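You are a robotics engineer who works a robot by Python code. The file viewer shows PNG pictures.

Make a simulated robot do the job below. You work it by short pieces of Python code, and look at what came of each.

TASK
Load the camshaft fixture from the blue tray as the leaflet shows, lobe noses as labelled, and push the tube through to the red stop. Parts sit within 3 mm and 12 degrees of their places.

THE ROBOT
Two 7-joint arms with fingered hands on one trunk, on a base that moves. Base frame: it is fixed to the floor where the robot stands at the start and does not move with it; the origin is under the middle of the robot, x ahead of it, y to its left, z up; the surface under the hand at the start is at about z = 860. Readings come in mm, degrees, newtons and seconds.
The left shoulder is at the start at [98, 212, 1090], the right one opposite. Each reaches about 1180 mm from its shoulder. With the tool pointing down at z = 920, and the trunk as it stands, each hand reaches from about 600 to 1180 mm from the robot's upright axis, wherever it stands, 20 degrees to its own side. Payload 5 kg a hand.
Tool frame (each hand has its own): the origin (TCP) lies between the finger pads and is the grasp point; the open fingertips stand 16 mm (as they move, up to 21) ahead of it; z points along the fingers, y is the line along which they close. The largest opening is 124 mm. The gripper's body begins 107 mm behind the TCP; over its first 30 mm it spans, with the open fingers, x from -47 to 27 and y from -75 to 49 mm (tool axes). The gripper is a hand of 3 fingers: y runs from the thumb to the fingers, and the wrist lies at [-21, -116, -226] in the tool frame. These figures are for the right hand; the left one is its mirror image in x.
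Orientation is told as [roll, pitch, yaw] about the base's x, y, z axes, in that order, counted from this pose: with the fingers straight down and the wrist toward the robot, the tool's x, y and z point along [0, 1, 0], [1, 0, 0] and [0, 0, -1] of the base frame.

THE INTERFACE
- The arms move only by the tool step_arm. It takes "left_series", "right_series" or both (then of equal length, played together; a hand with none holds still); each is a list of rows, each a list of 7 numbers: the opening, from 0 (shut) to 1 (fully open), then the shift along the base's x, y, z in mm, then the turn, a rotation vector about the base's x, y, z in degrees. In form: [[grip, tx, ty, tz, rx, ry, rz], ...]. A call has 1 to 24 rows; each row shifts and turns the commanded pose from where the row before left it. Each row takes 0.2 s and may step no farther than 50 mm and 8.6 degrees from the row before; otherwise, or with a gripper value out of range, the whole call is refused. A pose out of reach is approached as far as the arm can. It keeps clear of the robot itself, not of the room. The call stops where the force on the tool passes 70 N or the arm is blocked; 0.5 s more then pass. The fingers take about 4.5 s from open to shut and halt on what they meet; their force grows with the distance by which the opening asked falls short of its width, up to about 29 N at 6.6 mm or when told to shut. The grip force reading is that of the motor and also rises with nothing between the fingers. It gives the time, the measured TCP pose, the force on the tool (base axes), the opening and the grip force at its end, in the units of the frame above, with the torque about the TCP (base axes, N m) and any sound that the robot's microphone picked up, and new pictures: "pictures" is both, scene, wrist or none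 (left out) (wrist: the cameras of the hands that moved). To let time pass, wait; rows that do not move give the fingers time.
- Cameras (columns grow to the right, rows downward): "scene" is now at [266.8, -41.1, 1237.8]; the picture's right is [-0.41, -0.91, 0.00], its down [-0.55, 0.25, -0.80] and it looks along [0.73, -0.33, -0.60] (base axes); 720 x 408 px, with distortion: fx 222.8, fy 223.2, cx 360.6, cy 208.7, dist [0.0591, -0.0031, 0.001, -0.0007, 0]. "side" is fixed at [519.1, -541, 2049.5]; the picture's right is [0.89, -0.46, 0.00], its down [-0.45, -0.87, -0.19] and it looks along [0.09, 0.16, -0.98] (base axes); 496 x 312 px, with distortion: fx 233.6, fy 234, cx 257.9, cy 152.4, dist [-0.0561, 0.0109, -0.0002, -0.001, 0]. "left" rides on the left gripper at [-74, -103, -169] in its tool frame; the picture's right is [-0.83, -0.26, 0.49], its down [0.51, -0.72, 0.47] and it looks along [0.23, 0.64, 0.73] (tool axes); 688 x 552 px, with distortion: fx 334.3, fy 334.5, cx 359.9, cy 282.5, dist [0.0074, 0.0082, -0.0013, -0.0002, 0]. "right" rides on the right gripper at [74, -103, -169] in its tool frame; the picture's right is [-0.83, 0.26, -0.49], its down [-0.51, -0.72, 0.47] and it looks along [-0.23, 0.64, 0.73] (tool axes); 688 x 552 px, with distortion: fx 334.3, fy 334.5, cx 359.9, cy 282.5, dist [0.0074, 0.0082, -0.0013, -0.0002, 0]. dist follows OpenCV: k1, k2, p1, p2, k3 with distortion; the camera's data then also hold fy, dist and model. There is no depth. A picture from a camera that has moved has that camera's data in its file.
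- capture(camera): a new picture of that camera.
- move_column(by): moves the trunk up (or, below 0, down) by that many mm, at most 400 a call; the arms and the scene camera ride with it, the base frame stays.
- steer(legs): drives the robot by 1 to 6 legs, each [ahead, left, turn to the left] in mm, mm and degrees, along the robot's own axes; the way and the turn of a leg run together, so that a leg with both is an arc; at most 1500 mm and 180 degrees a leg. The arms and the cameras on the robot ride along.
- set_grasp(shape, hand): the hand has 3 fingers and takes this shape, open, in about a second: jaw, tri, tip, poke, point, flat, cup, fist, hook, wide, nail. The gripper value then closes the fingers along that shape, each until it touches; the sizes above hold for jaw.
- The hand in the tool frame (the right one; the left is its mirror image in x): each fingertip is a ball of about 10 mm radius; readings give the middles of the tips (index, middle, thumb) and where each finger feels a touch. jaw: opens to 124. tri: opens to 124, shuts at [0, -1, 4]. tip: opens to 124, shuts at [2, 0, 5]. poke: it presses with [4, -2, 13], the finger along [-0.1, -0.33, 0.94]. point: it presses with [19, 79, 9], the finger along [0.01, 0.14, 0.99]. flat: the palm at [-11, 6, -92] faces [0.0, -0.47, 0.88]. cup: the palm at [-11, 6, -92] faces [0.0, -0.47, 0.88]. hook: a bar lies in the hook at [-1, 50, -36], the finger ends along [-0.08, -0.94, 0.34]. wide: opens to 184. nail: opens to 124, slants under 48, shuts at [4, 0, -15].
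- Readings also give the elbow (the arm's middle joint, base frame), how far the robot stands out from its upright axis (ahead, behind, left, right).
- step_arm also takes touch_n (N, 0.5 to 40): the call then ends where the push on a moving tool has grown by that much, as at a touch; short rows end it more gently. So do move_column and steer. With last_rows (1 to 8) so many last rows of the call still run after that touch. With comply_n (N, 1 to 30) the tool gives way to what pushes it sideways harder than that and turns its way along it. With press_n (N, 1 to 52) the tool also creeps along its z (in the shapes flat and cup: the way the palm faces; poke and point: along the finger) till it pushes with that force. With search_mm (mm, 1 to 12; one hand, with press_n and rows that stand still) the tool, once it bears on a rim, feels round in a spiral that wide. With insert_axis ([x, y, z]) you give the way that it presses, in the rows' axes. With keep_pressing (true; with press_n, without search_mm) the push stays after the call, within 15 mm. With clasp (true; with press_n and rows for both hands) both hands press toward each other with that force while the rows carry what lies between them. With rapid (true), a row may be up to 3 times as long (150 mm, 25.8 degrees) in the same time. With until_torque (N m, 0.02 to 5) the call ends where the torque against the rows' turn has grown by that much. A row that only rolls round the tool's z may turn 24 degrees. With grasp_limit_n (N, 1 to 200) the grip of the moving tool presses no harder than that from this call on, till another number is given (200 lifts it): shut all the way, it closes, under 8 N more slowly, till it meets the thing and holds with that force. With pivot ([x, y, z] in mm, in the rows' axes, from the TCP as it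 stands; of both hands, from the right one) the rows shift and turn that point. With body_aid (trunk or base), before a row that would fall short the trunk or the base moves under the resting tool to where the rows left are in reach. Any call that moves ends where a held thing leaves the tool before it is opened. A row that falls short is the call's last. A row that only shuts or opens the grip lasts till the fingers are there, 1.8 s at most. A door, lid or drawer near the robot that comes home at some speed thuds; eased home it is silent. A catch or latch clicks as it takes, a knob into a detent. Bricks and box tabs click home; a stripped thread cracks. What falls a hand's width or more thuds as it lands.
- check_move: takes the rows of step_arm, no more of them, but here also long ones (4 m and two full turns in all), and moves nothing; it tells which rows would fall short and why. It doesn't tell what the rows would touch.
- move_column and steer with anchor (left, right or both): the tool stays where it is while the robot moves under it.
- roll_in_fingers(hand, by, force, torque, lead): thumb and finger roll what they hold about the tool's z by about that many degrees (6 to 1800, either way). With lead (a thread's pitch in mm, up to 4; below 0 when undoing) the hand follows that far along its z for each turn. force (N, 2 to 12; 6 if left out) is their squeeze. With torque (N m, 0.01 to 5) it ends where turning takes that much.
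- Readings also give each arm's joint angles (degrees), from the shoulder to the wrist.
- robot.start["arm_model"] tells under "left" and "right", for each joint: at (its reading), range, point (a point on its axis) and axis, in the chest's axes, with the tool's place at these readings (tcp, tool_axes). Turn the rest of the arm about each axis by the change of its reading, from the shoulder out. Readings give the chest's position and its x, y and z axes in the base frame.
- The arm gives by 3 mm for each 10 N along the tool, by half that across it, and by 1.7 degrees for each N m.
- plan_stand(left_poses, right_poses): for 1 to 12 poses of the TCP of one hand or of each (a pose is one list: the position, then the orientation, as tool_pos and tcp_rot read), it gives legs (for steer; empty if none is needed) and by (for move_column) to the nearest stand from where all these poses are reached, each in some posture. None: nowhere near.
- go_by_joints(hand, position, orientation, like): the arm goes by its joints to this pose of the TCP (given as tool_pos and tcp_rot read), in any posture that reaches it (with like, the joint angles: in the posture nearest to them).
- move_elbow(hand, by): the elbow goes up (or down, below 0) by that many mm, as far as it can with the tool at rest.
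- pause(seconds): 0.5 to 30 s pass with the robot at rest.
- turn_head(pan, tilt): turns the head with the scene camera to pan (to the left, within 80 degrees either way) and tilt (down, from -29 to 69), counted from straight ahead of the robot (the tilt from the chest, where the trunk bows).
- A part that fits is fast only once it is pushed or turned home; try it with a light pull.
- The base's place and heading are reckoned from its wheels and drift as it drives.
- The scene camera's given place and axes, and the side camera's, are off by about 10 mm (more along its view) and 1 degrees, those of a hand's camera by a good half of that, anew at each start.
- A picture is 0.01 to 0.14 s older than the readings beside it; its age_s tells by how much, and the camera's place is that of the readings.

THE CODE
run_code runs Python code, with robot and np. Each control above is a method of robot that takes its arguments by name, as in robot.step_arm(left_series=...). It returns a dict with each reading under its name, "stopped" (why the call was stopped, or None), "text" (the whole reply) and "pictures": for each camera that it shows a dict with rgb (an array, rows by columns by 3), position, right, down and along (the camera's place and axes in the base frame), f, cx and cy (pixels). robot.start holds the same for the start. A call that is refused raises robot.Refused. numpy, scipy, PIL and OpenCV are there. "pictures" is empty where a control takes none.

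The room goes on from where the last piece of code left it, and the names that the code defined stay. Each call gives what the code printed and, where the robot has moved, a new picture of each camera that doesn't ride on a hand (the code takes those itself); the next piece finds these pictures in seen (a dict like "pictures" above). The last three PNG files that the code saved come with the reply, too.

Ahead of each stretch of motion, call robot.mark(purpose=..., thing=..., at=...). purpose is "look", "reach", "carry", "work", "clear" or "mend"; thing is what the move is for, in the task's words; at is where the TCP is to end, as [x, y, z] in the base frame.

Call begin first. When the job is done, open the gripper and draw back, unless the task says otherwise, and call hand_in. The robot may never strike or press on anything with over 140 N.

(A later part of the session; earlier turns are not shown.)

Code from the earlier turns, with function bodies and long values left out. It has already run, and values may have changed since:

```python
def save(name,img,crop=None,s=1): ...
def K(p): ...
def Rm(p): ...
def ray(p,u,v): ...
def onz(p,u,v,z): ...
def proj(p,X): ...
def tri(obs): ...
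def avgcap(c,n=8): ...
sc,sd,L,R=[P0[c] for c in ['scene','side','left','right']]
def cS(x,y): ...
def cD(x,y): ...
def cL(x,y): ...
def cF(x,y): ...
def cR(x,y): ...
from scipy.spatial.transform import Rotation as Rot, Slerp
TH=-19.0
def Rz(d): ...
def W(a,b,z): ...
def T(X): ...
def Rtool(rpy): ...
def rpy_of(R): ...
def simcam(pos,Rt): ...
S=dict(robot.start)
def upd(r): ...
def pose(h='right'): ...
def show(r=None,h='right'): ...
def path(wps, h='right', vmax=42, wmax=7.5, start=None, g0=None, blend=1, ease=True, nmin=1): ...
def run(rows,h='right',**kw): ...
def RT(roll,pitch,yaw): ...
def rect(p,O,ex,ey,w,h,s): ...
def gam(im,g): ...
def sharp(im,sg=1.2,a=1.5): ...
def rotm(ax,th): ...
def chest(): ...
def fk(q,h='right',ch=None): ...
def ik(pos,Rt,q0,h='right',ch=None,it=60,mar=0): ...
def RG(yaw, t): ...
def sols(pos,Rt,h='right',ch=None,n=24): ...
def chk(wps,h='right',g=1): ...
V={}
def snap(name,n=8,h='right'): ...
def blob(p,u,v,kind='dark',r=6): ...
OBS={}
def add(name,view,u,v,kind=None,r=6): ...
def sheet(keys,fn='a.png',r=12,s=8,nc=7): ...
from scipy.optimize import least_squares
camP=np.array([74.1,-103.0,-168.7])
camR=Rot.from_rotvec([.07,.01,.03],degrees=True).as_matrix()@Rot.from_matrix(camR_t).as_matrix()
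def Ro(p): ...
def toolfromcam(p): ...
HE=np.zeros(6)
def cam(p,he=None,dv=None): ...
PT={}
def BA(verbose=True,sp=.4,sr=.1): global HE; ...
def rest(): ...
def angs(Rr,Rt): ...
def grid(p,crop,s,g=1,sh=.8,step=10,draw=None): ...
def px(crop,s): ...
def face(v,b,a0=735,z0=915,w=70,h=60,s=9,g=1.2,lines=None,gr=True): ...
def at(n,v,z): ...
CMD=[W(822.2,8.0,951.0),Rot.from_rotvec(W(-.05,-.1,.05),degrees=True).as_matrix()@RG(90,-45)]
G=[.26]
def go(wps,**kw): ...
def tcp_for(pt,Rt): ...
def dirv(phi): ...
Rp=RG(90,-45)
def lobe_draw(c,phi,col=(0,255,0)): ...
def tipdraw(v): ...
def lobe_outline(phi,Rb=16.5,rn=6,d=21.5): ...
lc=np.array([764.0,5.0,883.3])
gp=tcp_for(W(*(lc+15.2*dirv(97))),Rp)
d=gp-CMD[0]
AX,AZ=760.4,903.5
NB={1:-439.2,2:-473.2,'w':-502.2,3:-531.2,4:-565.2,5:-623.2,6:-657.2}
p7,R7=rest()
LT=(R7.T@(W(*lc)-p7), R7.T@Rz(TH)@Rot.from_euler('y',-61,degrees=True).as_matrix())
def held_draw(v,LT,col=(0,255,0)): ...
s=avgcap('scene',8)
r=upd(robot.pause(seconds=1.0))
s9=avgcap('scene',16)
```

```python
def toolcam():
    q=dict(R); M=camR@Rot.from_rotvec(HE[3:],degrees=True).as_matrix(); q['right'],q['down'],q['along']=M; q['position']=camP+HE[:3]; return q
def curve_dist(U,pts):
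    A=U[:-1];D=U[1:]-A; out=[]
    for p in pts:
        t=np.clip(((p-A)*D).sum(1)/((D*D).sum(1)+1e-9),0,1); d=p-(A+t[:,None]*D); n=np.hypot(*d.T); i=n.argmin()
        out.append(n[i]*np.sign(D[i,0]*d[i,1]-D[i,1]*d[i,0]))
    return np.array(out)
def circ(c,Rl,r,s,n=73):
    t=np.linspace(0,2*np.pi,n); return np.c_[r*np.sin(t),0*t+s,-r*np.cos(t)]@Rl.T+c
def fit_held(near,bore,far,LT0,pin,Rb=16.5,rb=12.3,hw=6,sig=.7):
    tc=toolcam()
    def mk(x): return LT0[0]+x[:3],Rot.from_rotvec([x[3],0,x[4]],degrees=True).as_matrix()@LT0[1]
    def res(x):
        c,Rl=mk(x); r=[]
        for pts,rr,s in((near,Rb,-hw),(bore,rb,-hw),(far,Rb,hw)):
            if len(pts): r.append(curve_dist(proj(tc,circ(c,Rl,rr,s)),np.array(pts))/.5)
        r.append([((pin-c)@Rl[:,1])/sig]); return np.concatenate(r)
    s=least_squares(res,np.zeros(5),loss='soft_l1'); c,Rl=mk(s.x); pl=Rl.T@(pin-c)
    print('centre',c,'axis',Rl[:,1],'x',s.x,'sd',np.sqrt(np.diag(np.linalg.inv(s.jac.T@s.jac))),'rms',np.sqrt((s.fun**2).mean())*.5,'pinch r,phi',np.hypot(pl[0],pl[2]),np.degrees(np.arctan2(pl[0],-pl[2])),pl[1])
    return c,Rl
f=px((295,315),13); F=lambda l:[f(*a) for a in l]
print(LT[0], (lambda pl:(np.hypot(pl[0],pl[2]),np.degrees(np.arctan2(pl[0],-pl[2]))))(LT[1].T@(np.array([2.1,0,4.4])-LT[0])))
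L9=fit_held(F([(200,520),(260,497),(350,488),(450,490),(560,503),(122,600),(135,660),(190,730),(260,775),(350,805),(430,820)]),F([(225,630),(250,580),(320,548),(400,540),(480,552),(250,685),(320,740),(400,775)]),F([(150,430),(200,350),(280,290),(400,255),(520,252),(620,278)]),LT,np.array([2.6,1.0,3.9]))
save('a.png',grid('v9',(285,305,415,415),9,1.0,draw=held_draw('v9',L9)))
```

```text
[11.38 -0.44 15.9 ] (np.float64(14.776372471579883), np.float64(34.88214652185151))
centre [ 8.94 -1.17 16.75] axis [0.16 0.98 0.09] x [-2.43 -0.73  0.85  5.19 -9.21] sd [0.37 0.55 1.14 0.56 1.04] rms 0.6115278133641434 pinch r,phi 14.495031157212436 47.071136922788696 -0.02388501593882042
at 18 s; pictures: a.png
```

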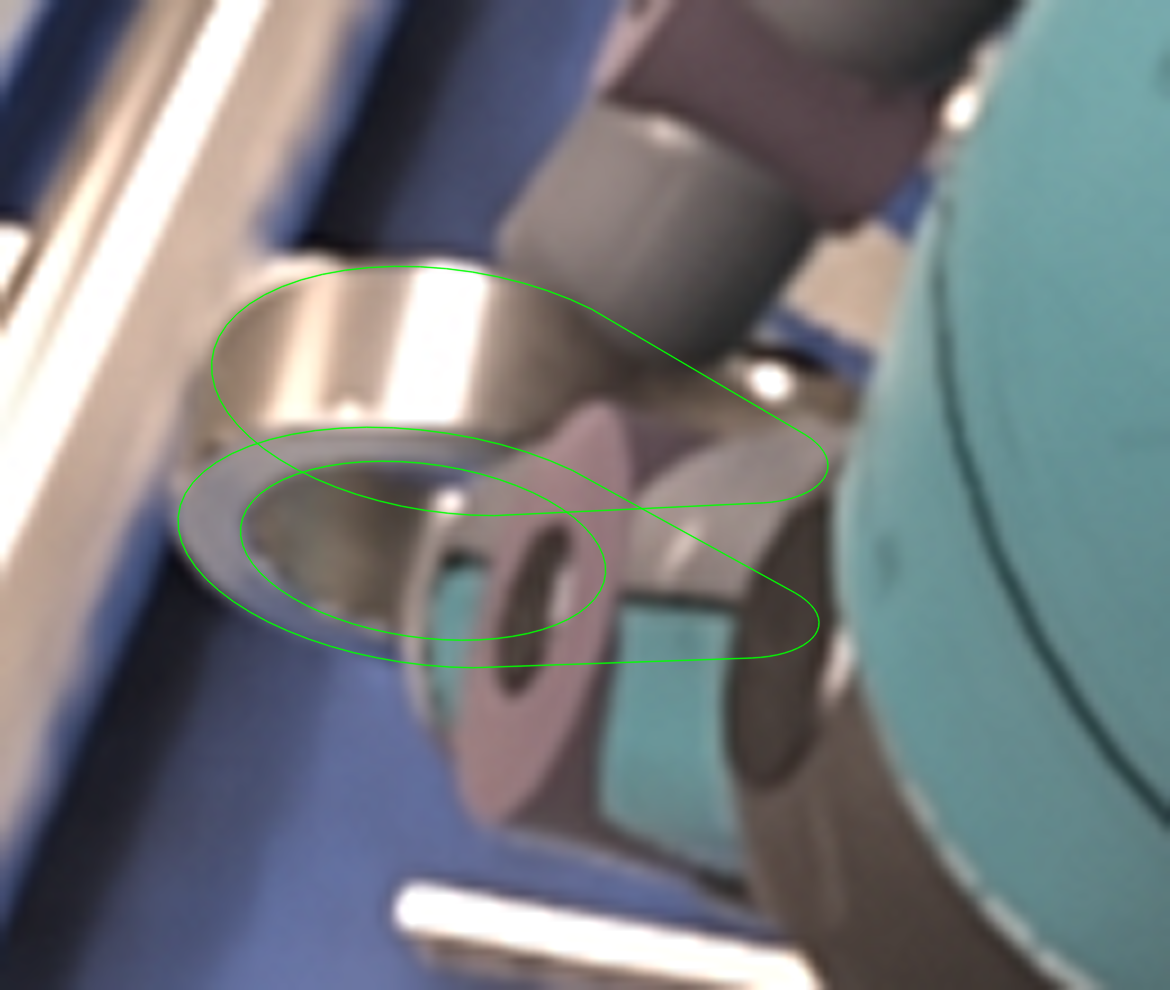

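```python
def Ry(d): return Rot.from_euler('y',d,degrees=True).as_matrix()
def place_pose(Lh,c,phi,flip):
    Rw=Rz(TH)@(Rz(180) if flip else np.eye(3))@Ry(-phi); Rt=Rw@Lh[1].T
    return W(*c)-Rt@Lh[0],Rt
Lh=(L9[0],L9[1]@Ry(-6))
hp,hR=place_pose(Lh,(AX,NB[2],AZ+36),120,True); print(T(hp),rpy_of(Rz(-TH)@hR),'cam',T(hp+hR@camP))
w=[(W(770,-50,985),RG(62,-35),0),(W(740,-230,1010),RG(-5,-15),0),(hp+W(0,30,38),Rot.from_euler('z',8,degrees=True).as_matrix()@hR,0),(hp,hR,0,20)]
print(chk(w+[(hp-[0,0,36],hR)],g=0)['text'],len(path(w,start=CMD,wmax=8.3)))
```

```text
[ 753.86 -471.43  957.28] [ -7.33  -6.25 -98.61] cam [ 865.72 -367.43 1102.99]
every row is in reach
right fingertips at the last pose, as now bent (base frame): [[556.0, -704.0, 917.0], [561.0, -679.0, 992.0], [566.0, -680.0, 917.0]] 26
at 18 s; pictures: scene, side
```

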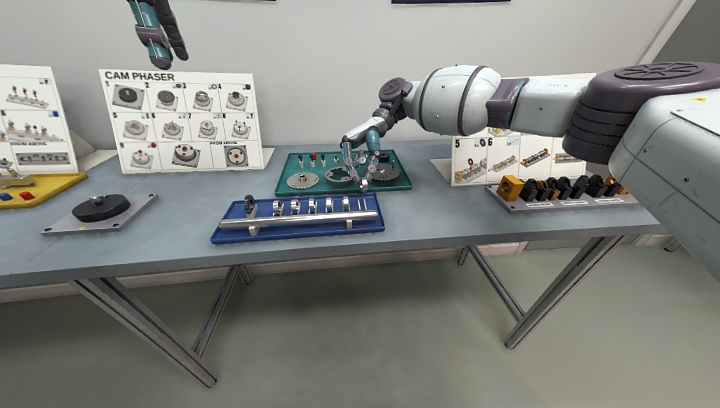

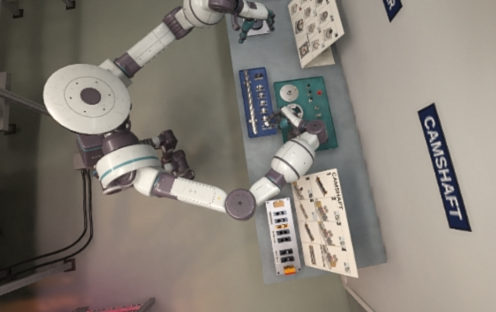

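```python
r=go(w[:2],wmax=8.3)
snap('v10'); s=avgcap('scene',16); u,v=proj(s,rest()[0])[0].astype(int)
save('a.png',V['v10']['rgb'],None,1.5)
save('b.png',grid('v10',(285,305,415,415),9,1.0,draw=held_draw('v10',L9)))
save('c.png',sharp(s['rgb'],1,.7),(u-25,v-20,u+25,v+25),20)
```

```text
t 21.1 stop None | T [ 740.52 -231.21 1010.3 ] rpyT [-1.1 14.6 -5.3] | F(T) [ 1.01 -0.18 -0.4 ] M(T) [ 0.03 -0.01 -0.01] open 8.4 gf 19.9
   q [-7.3, 101.0, 59.9, 115.3, 84.7, -89.8, 57.4] tips [[3.4, 13.0, 5.0], [-12.5, -2.3, -70.7], [1.5, -13.1, 3.1]] elbow [ 404.16 -574.52 1166.6 ]
    right_touch [[3.8, 6.6, 4.9], None, [3.4, -5.1, 2.3]]
    right joints allow a turn about the tool's z of [140.0, -200.0]
   rest [ 740.1  -231.84 1009.55] err [ 0.1  -1.84 -0.45] [ 0.36 -0.25 -0.07]
at 21 s; pictures: scene, side, a.png, b.png, c.png
```

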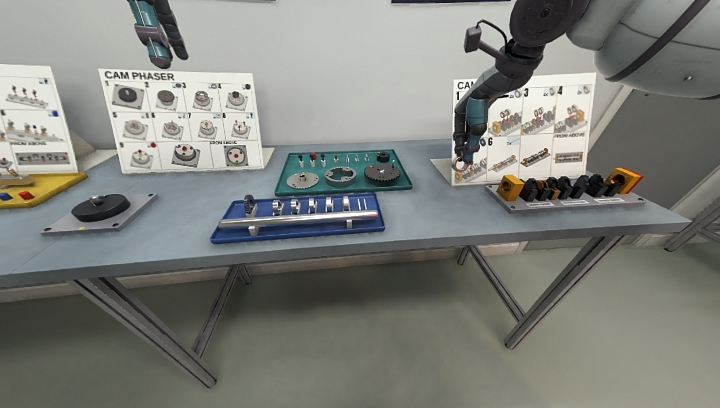

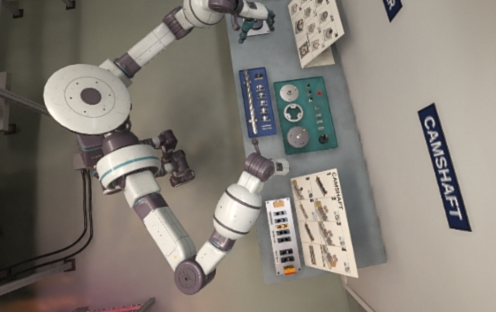

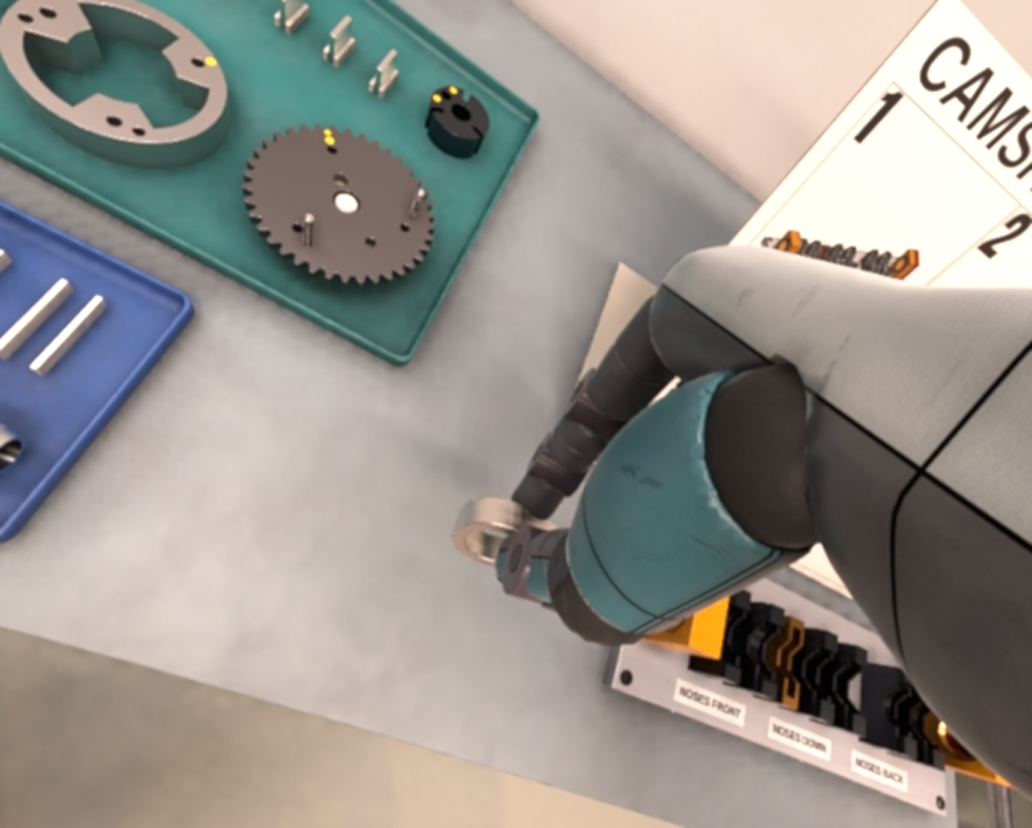

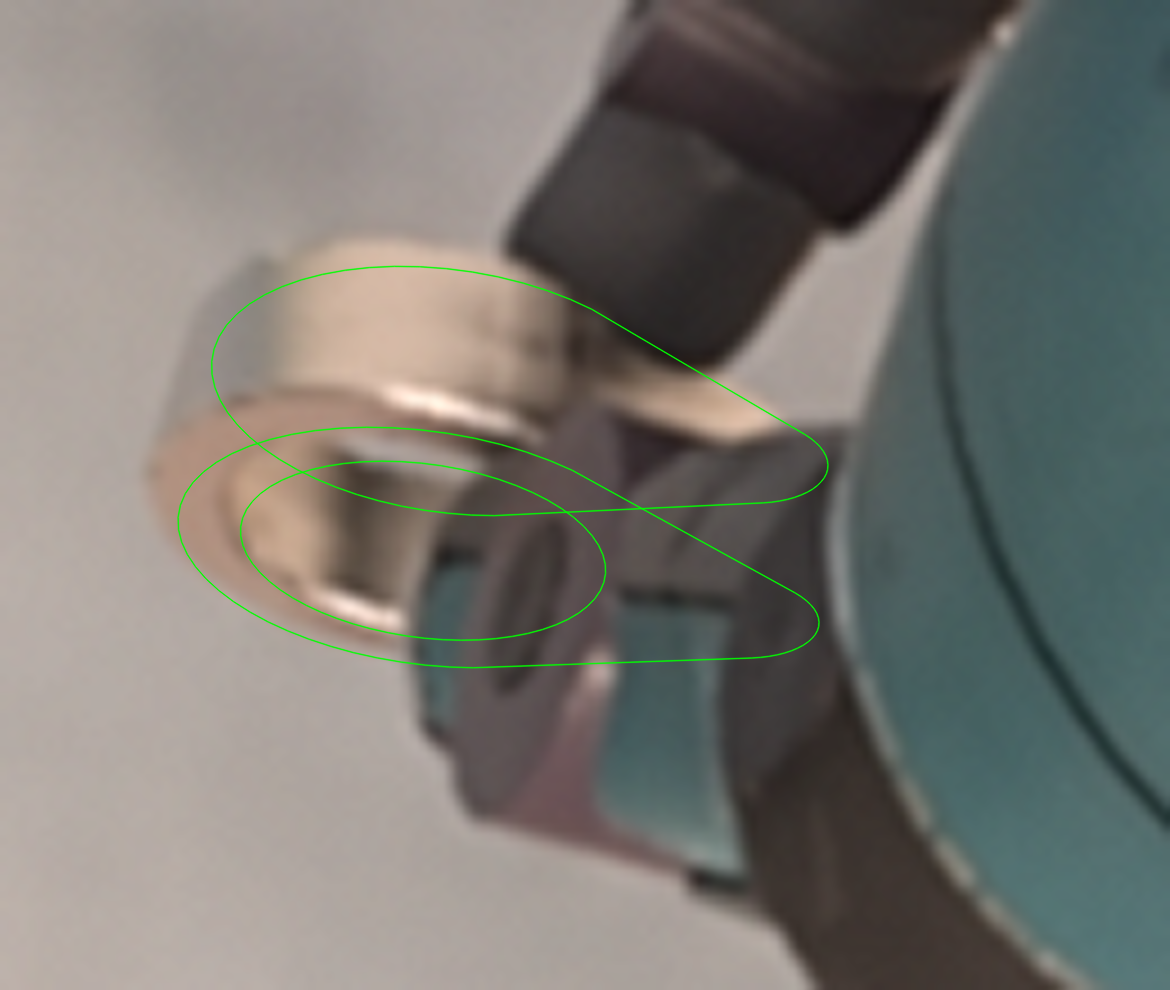

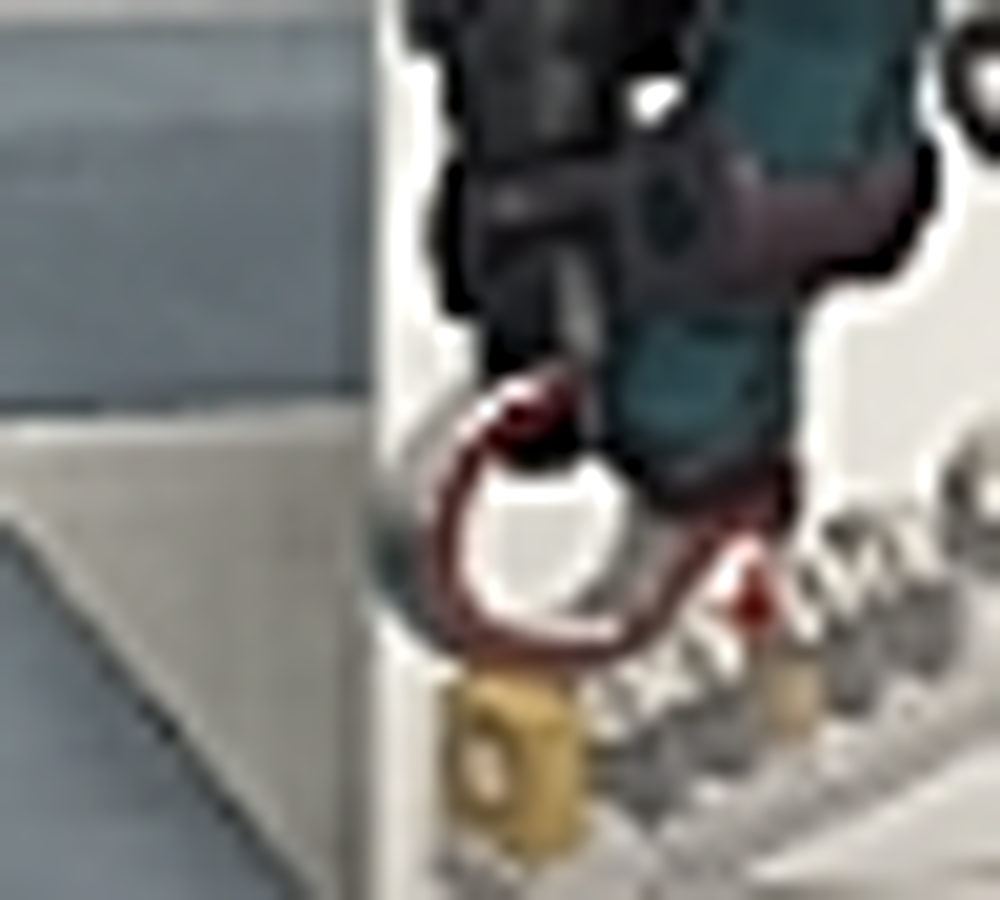

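```python
for a in [('NL','v10',417.5,452,'dark',8),('NR','v10',627,535,'dark',6),('y3','v10',140.5,41,'yel',6),('sp','v10',230.5,135,'light',11),('r6n','v10',26.3,243.7),('r6f','v10',64,201.7),('l6f','v10',40.5,190.5)]: add(*a)
BA(False,sp=.3,sr=.07)
for n in ['r6n','r6f','l6f','r5n','n1tFL','n1tNR','FL','NL','NR']: print(n,PT[n])
RB,RBORE=17.0,11.9
def lobe_outline(phi,Rb=None,rn=6,d=21.5,rb=None):
    Rb=Rb or RB; rb=rb or RBORE
    t=np.radians(np.arange(0,361,5)); n=np.c_[np.sin(t),0*t,-np.cos(t)]; c=d*dirv(phi)
    return np.where((n@c+rn>Rb)[:,None],c+rn*n,Rb*n),rb*n
def fit_held(near,bore,far,LT0,pin=None,hw=6,sig=.7,free=False,snose=15):
    tc=toolcam()
    if pin is None: pin=(np.array(S['right_touch'][0])+S['right_touch'][2])/2
    def mk(x): return LT0[0]+x[:3],Rot.from_rotvec([x[3],0,x[4]],degrees=True).as_matrix()@LT0[1]@Ry(-x[5])
    def res(x):
        c,Rl=mk(x); r=[]; o,i=lobe_outline(0,RB+x[6],rb=RBORE+x[7])
        for pts,cv,s in((near,o,-hw),(bore,i,-hw),(far,o,hw)):
            if len(pts): r.append(curve_dist(proj(tc,(cv+[0,s,0])@Rl.T+c),np.array(pts))/.5)
        r.append([((pin-c)@Rl[:,1])/sig,x[5]/snose]); r.append(x[6:]/(1 if free else .01)); return np.concatenate(r)
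    s=least_squares(res,np.zeros(8),loss='soft_l1',diff_step=None); c,Rl=mk(s.x); pl=Rl.T@(pin-c)
    print('centre',c,'axis',Rl[:,1],'x',s.x,'\n sd',np.sqrt(np.diag(np.linalg.inv(s.jac.T@s.jac))),'rms',np.sqrt((s.fun**2).mean())*.5,'pinch r,phi',np.hypot(pl[0],pl[2]),np.degrees(np.arctan2(pl[0],-pl[2])),pl[1])
    return c,Rl
f=px((285,305),9)
L10=fit_held(F([(148,470),(170,440),(230,400),(320,385),(420,400),(520,432),(160,530),(215,590),(290,628),(390,655)]),F([(228,490),(255,450),(330,432),(420,440),(245,550),(310,592),(390,615)]),F([(205,300),(260,258),(370,235),(480,252),(720,378),(770,412)]),LT,free=True)
save('a.png',grid('v10',(285,305,415,415),9,1.0,draw=held_draw('v10',L10)))
```

```text
v0 [ 0.06  0.   -0.22 -0.05 -0.01  0.03] rms 0.3 ['lf', 'r6n']
v1 [-0.12  0.05 -0.18  0.01  0.03 -0.02] rms 0.18 []
v10 [ 0.55  0.32  0.4   0.21 -0.05 -0.  ] rms 0.73 ['l6f', 'r6f', 'r6n']
v2 [-0.   -0.5   0.47 -0.05 -0.01 -0.  ] rms 0.26 ['lf', 'n1tNL', 'pNR']
v3 [-0.3  -0.05 -0.19  0.    0.04  0.01] rms 0.25 ['r6n']
  tip [ 0.44 -3.61]
v4 [-0.21  0.11 -0.09 -0.09  0.03  0.02] rms 0.21 []
  tip [0.05 1.04]
v5 [ 0.21 -0.07  0.09  0.05 -0.02 -0.04] rms 0.18 []
  tip [-0.46  0.08]
HE [-7.58  5.27  6.06  0.35  0.5   0.73] [0.89 0.77 0.84 0.14 0.11 0.16]
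r6n [745.39  -4.05 874.18]
r6f [790.38  -0.64 869.22]
l6f [788.38  12.79 874.42]
r5n [744.56  40.69 872.82]
n1tFL [ 789.99 -432.23  909.  ]
n1tNR [ 728.32 -444.96  908.81]
FL [ 811.39 -381.34  873.48]
NL [ 708.91 -381.42  873.25]
NR [ 708.95 -714.59  873.78]
centre [11.48 -1.39 16.25] axis [0.09 0.99 0.12] x [ 0.1  -0.95  0.35  7.08 -5.19  4.22 -0.63 -0.59] 
 sd [0.74 0.68 1.24 1.33 0.89 2.21 0.58 0.53] rms 0.21793674493589538 pinch r,phi 15.056595581939327 37.612004851534664 -0.14437126392268382
at 21 s; pictures: a.png
```

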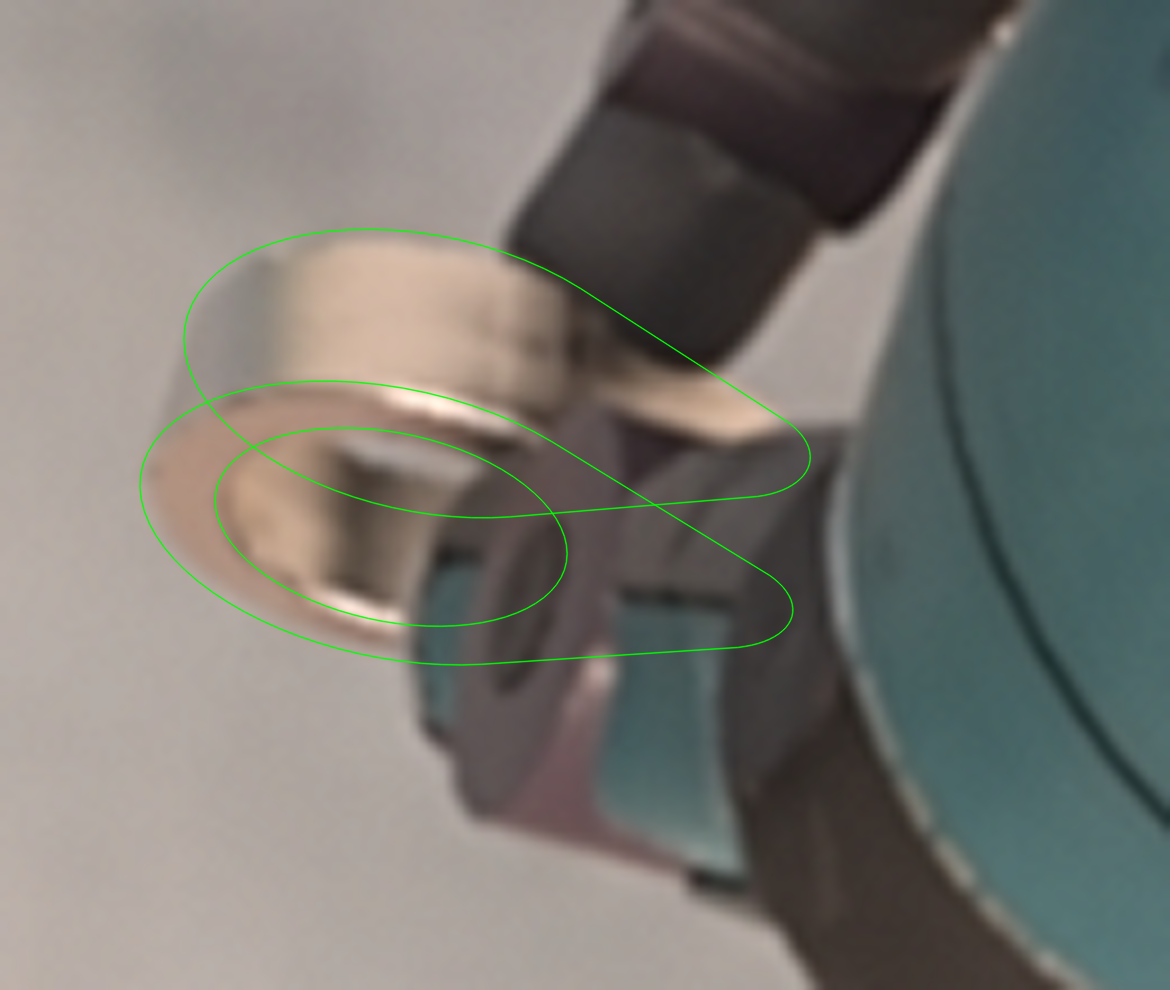

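```python
RB,RBORE=16.4,11.3
sheet([k for k in sorted(OBS) if k[1]=='v10'],'c.png')
hp,hR=place_pose(L10,(AX,NB[2],AZ+36),120,True); print(T(hp),rpy_of(Rz(-TH)@hR),'cam',T(hp+hR@camP))
w=[(hp+W(0,30,38),Rot.from_euler('z',8,degrees=True).as_matrix()@hR,0),(hp,hR,0,20)]
c=chk(w+[(hp-[0,0,36],hR)],g=0); print(c['text'])
if c.get('every row is in reach') is not None or 'every row is in reach' in c['text']:
    CMD[0]=CMD[0]+W(0,-1.2,-.3)
    r=go(w,wmax=8.3,hold=2)
    snap('v11'); s=avgcap('scene',16); u,v=proj(s,rest()[0])[0].astype(int)
    save('a.png',V['v11']['rgb'],None,1.5)
    save('b.png',grid('v11',(250,270,430,440),7,.8))
```

```text
[ 751.8  -471.55  957.42] [ -9.3   -7.72 -94.12] cam [ 860.75 -356.24 1096.67]
every row is in reach
right fingertips at the last pose, as now bent (base frame): [[554.0, -705.0, 917.0], [560.0, -679.0, 992.0], [563.0, -680.0, 916.0]]
t 24.4 stop None | T [ 750.47 -473.57  958.2 ] rpyT [ -9.3  -7.9 -93.9] | F(T) [ 0.69  0.13 -0.5 ] M(T) [ 0.   -0.04  0.  ] open 8.4 gf 20.4
   q [15.8, 115.3, 9.5, 101.3, 81.5, -108.6, 124.5] tips [[3.4, 13.0, 5.0], [-12.5, -2.3, -70.7], [1.5, -13.1, 3.1]] elbow [ 403.27 -541.51 1276.4 ]
    left_mean force [-0.26, -0.04, -0.11]
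    right_mean force [0.0, -0.18, -1.01]
    right_touch [[4.2, 7.3, 5.5], None, [3.1, -5.4, 3.4]]
    right joints allow a turn about the tool's z of [80.0, -190.0]
   rest [ 749.89 -473.33  958.22] err [-1.9  -1.78  0.8 ] [0.08 0.07 0.23]
at 24 s; pictures: scene, side, c.png, a.png, b.png
```

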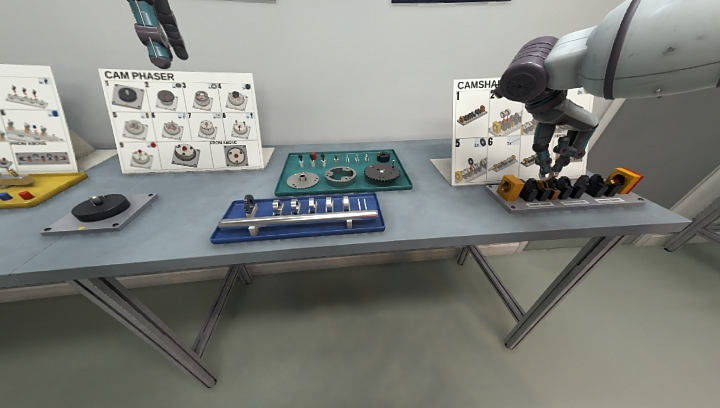

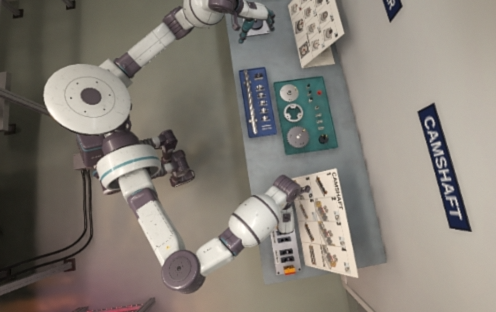

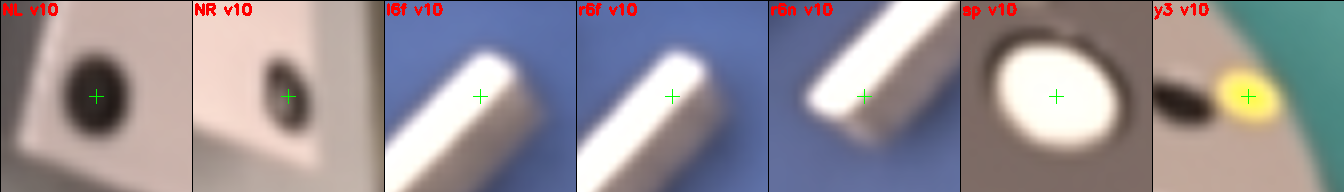

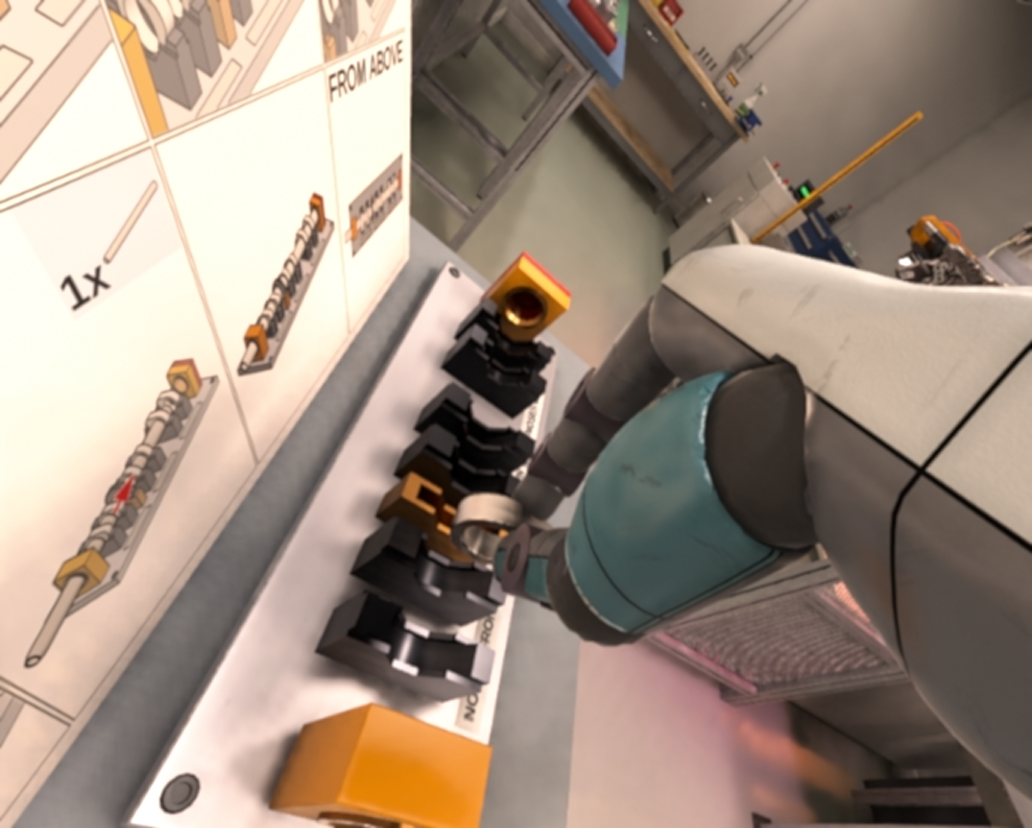

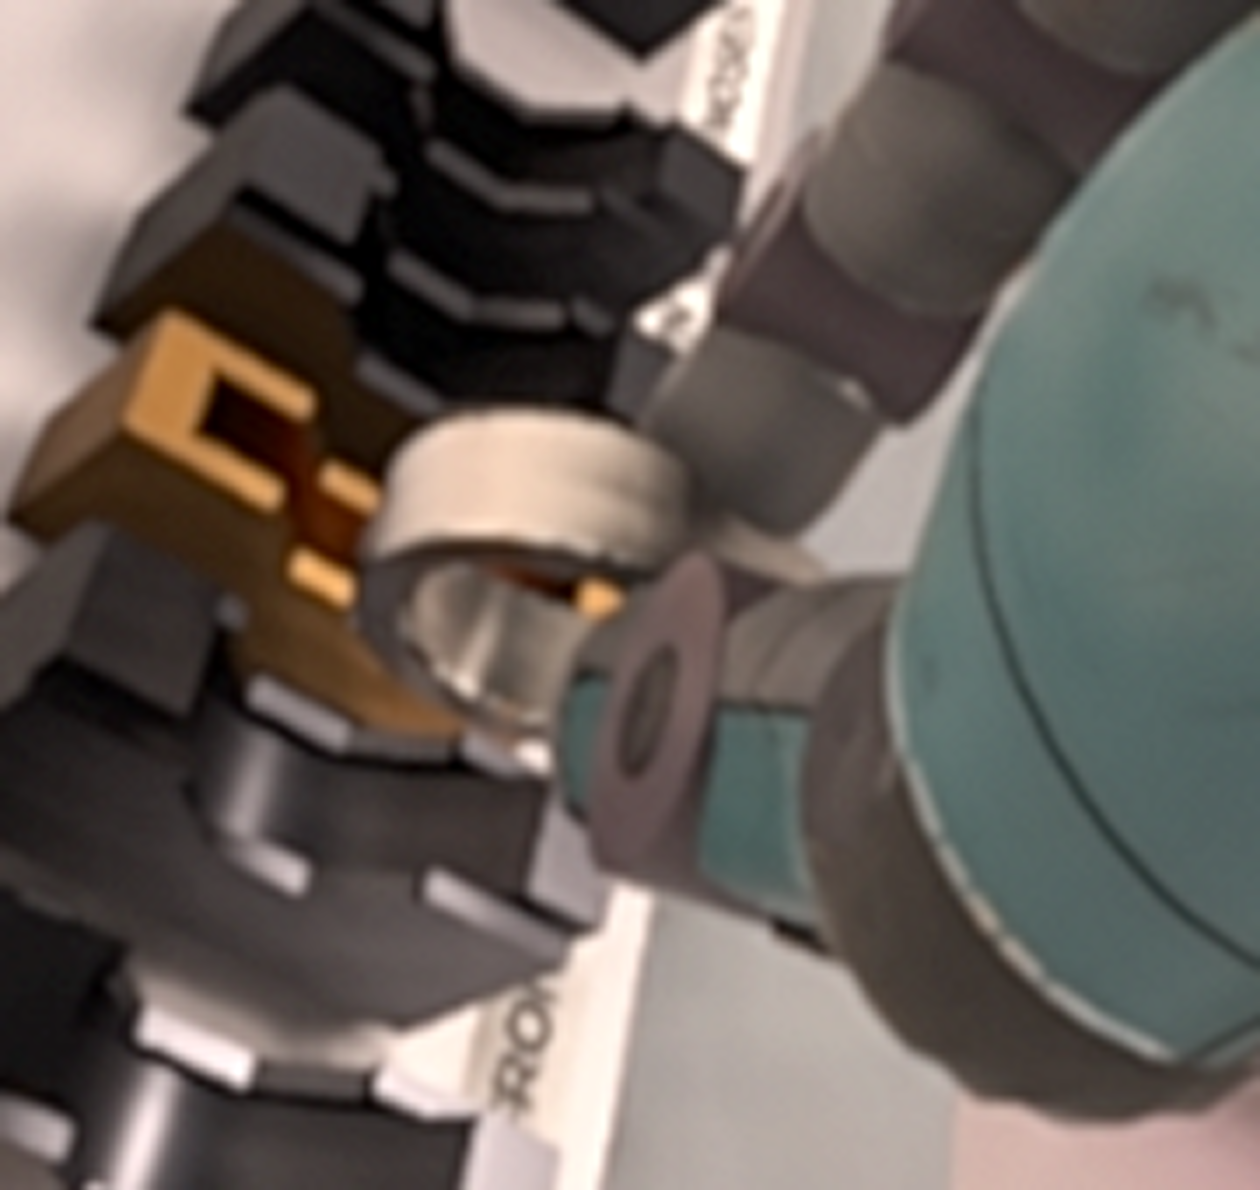

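```python
for n,d in dict(l6f=(1.2,-3.3),r6f=(1.2,-3.3),r6n=(-4.2,.3)).items(): OBS[(n,'v10')]=tuple(np.add(OBS[(n,'v10')],d))
save('a.png',grid('v11',(170,340,350,552),6,.55))
save('b.png',grid('v11',(255,155,400,310),8,.55))
s=avgcap('scene',16); save('c.png',sharp(gam(s['rgb'],.7),1,.5),(510,140,590,210),14)
```

```text
at 24 s; pictures: a.png, b.png, c.png
```

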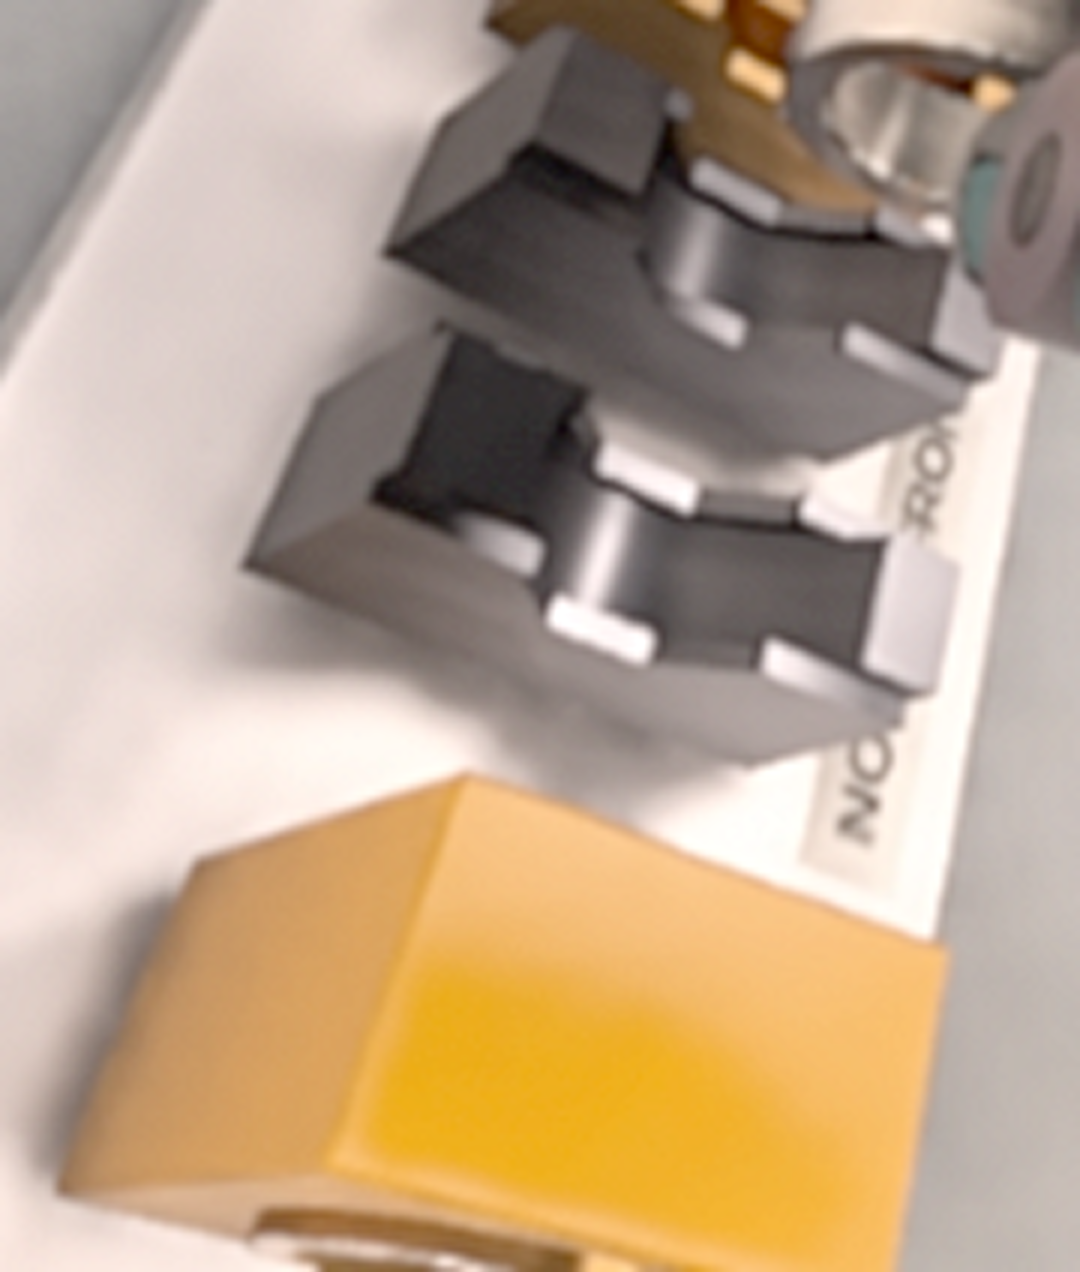

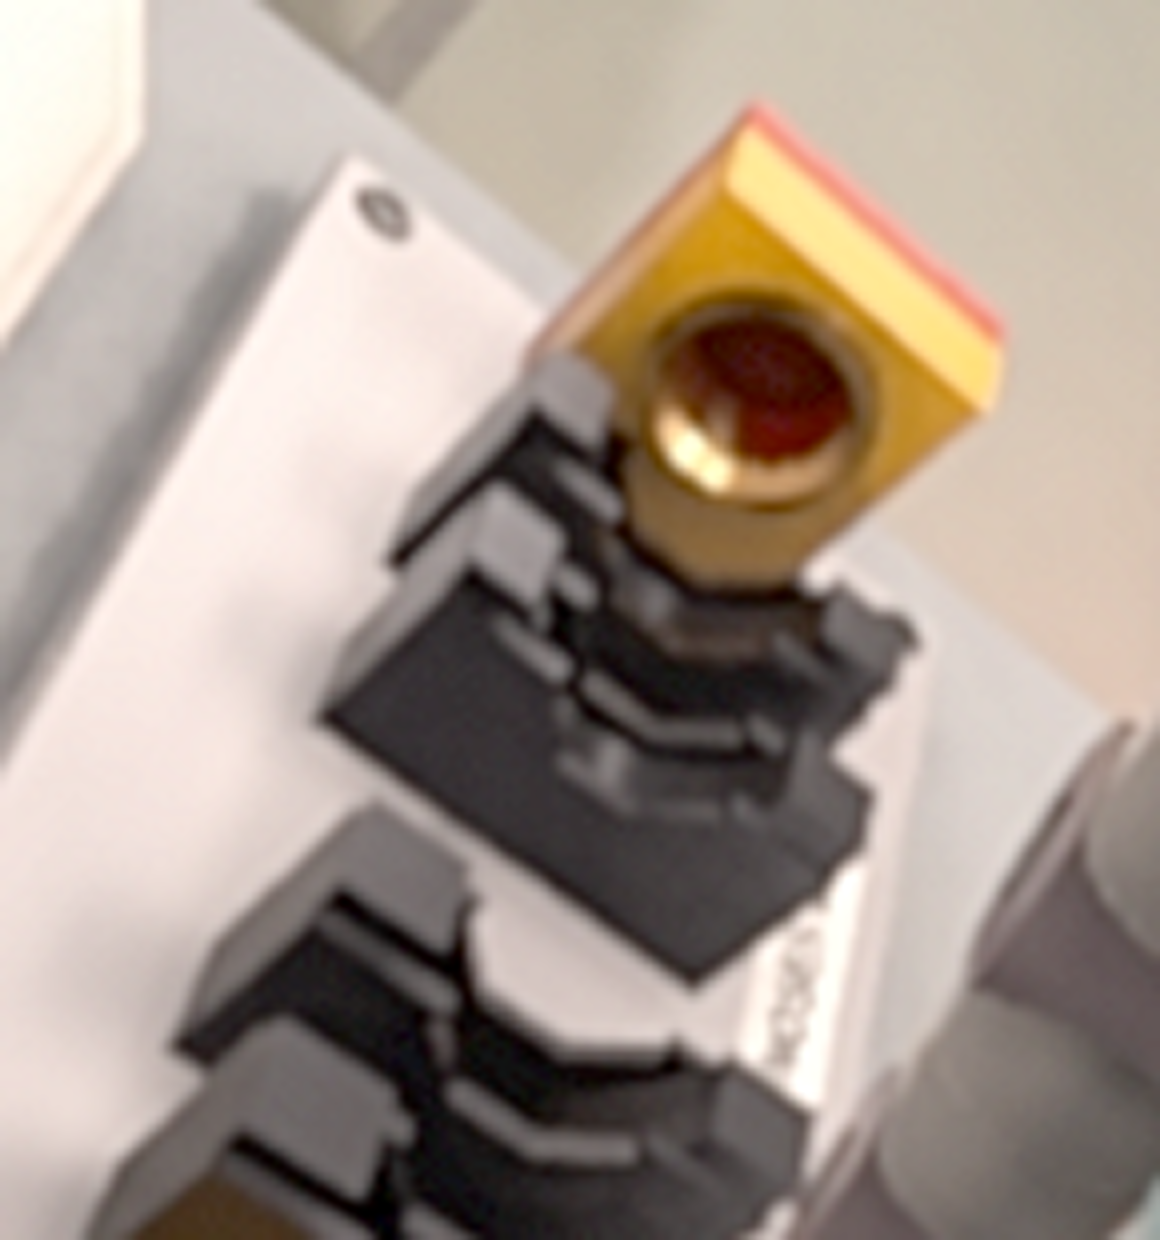

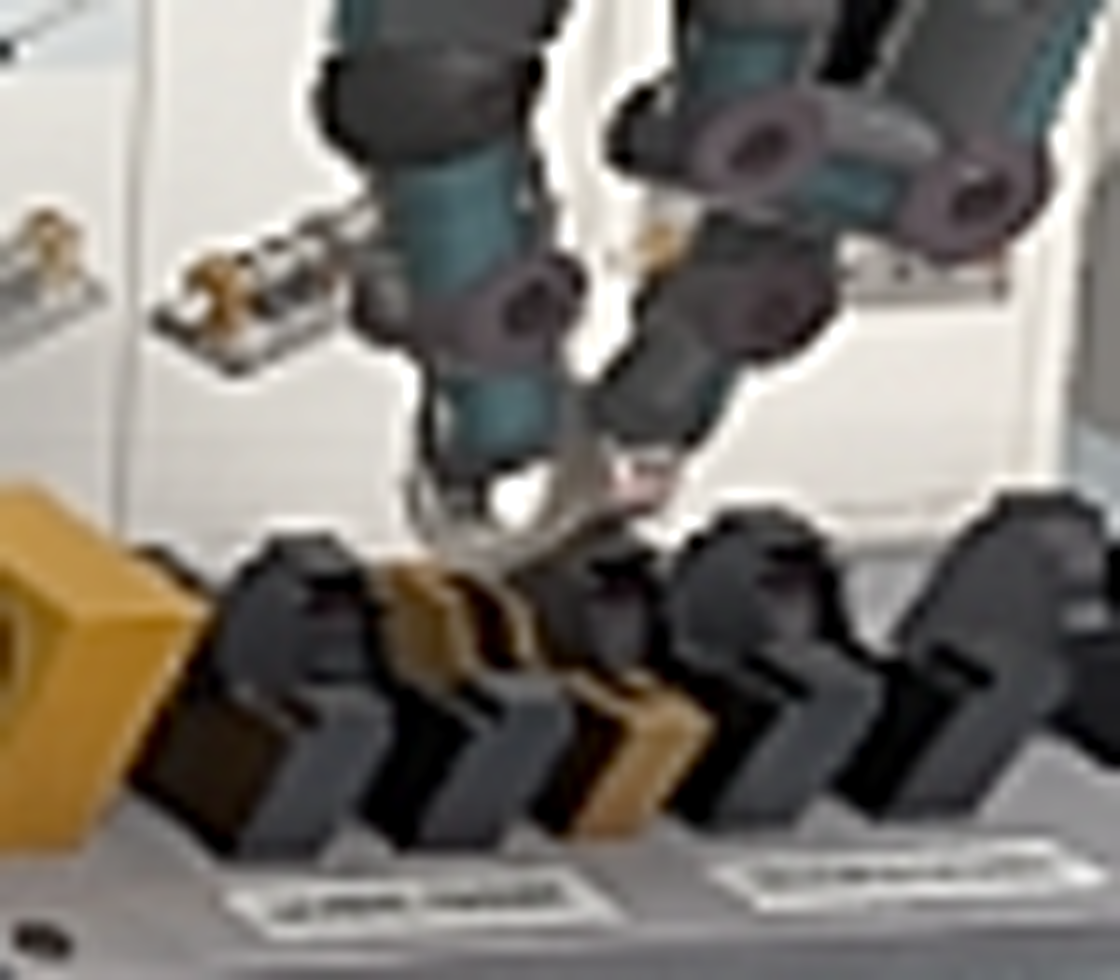

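```python
h1=px((170,340),6); h2=px((255,155),8); h3=px((250,270),7)
add('FL','v11',120,528.5,'dark',18); add('FR','v11',*h2(383,213))
for n,xy in dict(gFR=(466,771),gNR=(949,948),gFL=(328,1168),n1tFL=(407,452),n1tFR=(456,334),n1cFL=(373,497),n1iNL=(863,664),n1iNR=(888,535),n1tNL=(935,693),n1tNR=(960,565),n1bNL=(750,768),n2tFL=(532,141),n2tFR=(580,32),n2iFL=(640,193),n2iNL=(930,342),n2bNL=(820,464)).items(): add(n,'v11',*h1(*xy))
for n,xy in dict(eFL=(720,183),eNL=(986,415),rNR=(1005,330),n5bFL=(313,716),n5bNL=(696,988),n4bFL=(169,1047),n4tFL=(337,886),n4tFR=(378,803),n3tFL=(238,1129),n3tFR=(285,1015),n5tFL=(467,553),n5tFR=(497,483),n6tFL=(533,402)).items(): add(n,'v11',*h2(*xy))
for n,xy in dict(wFL=(119,425),wFR=(170,309),wiFL=(197,428),wiFR=(218,368)).items(): add(n,'v11',*h3(*xy))
BA(False,sp=.3,sr=.07)
for n in sorted(PT):
    if (n,'v11') in OBS or n in('r6n','r5n','l6f','r6f'): print(n,PT[n])
f=h3
L11=fit_held(F([(358,600),(380,560),(430,542),(500,537),(580,553),(640,577),(375,645),(420,692),(480,725)]),F([(408,610),(430,575),(490,563),(560,575),(430,668),(490,708)]),F([(392,465),(440,422),(520,407),(600,418),(660,450),(770,537),(815,572)]),L10)
def lobe_world(v,Lh,flip):
    c=cam(v); ce=T(c['tp']+c['tR']@Lh[0]); Rw=Rz(-TH)@c['tR']@Lh[1]; ax=Rw[:,1]*(-1 if flip else 1); no=-Rw[:,2]
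    print('lobe centre',ce,'axis',ax,'yaw,tilt',np.degrees([-ax[0],ax[2]]),'phi',np.degrees(np.arctan2(no[0],-no[2]))); return ce
lobe_world('v11',L11,True)
save('a.png',grid('v11',(285,305,415,415),9,.8,draw=held_draw('v11',L11)))
```

```text
v0 [ 0.03  0.03 -0.39 -0.03  0.01  0.03] rms 0.27 ['lf']
v1 [-0.2   0.45 -0.01  0.02  0.01  0.01] rms 0.23 []
v10 [ 0.14  0.06  0.13  0.05 -0.15  0.02] rms 0.14 []
v11 [ 0.07 -0.25 -0.23  0.01  0.   -0.03] rms 0.29 ['n1tFL', 'n3tFR']
v2 [ 0.08 -0.34  0.69 -0.08 -0.01  0.02] rms 0.29 ['lf']
v3 [-0.2  -0.11 -0.01 -0.    0.06 -0.03] rms 0.2 []
  tip [ 0.68 -3.06]
v4 [-0.23  0.15 -0.09 -0.09  0.03  0.02] rms 0.23 []
  tip [0.3  1.57]
v5 [ 0.3   0.05  0.15  0.05 -0.02 -0.05] rms 0.18 []
  tip [-0.16  0.6 ]
HE [-6.32  4.68  5.67  0.5   0.62  0.57] [0.65 0.48 0.75 0.11 0.08 0.1 ]
FL [ 810.1  -380.39  877.54]
FR [ 809.95 -711.77  878.15]
eFL [ 783.34 -687.05  929.73]
eNL [ 735.37 -684.87  930.79]
gFL [ 782.5  -381.71  929.43]
gFR [ 782.64 -405.88  930.17]
gNR [ 735.25 -405.93  929.77]
l6f [787.3    6.85 885.12]
n1bNL [ 728.97 -429.45  877.93]
n1cFL [ 789.54 -429.6   906.24]
n1iNL [ 738.04 -431.91  910.64]
n1iNR [ 738.12 -444.47  910.35]
n1tFL [ 789.7  -431.99  911.31]
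n1tFR [ 789.68 -444.43  910.63]
n1tNL [ 728.57 -431.79  910.41]
n1tNR [ 728.45 -444.42  910.44]
n2bNL [ 729.07 -463.45  877.13]
n2iFL [ 776.65 -465.77  910.3 ]
n2iNL [ 738.28 -465.85  910.62]
n2tFL [ 789.68 -465.47  910.42]
n2tFR [ 789.44 -478.16  911.53]
n3tFL [ 790.02 -522.46  909.92]
n3tFR [ 789.93 -535.24  911.27]
n4bFL [ 789.8  -554.1   878.42]
n4tFL [ 789.95 -556.19  910.22]
n4tFR [ 789.41 -568.24  911.4 ]
n5bFL [ 789.57 -611.59  877.98]
n5bNL [ 728.74 -611.08  878.67]
n5tFL [ 790.1  -613.3   910.54]
n5tFR [ 790.14 -625.61  911.87]
n6tFL [ 789.68 -646.86  910.96]
r5n [745.45  40.05 874.7 ]
r6f [789.08  -6.27 879.89]
r6n [745.16  -3.69 874.69]
rNR [ 734.95 -708.13  931.37]
wFL [ 790.24 -493.59  903.17]
wFR [ 790.06 -507.27  904.32]
wiFL [ 782.97 -496.4   904.47]
wiFR [ 783.12 -504.5   904.08]
centre [13.48 -0.96 15.5 ] axis [0.07 0.99 0.08] x [  2.     0.42  -0.75  -2.11   1.37 -10.85  -0.     0.  ] 
 sd [0.38 0.63 1.21 0.76 1.4  3.03 0.01 0.01] rms 0.6979093886362842 pinch r,phi 14.90586362661142 38.794661535923176 0.29325063554035125
lobe centre [ 760.69 -475.65  940.53] axis [ 0.01  1.   -0.04] yaw,tilt [-0.79 -2.22] phi -109.22500666037132
at 24 s; pictures: a.png
```

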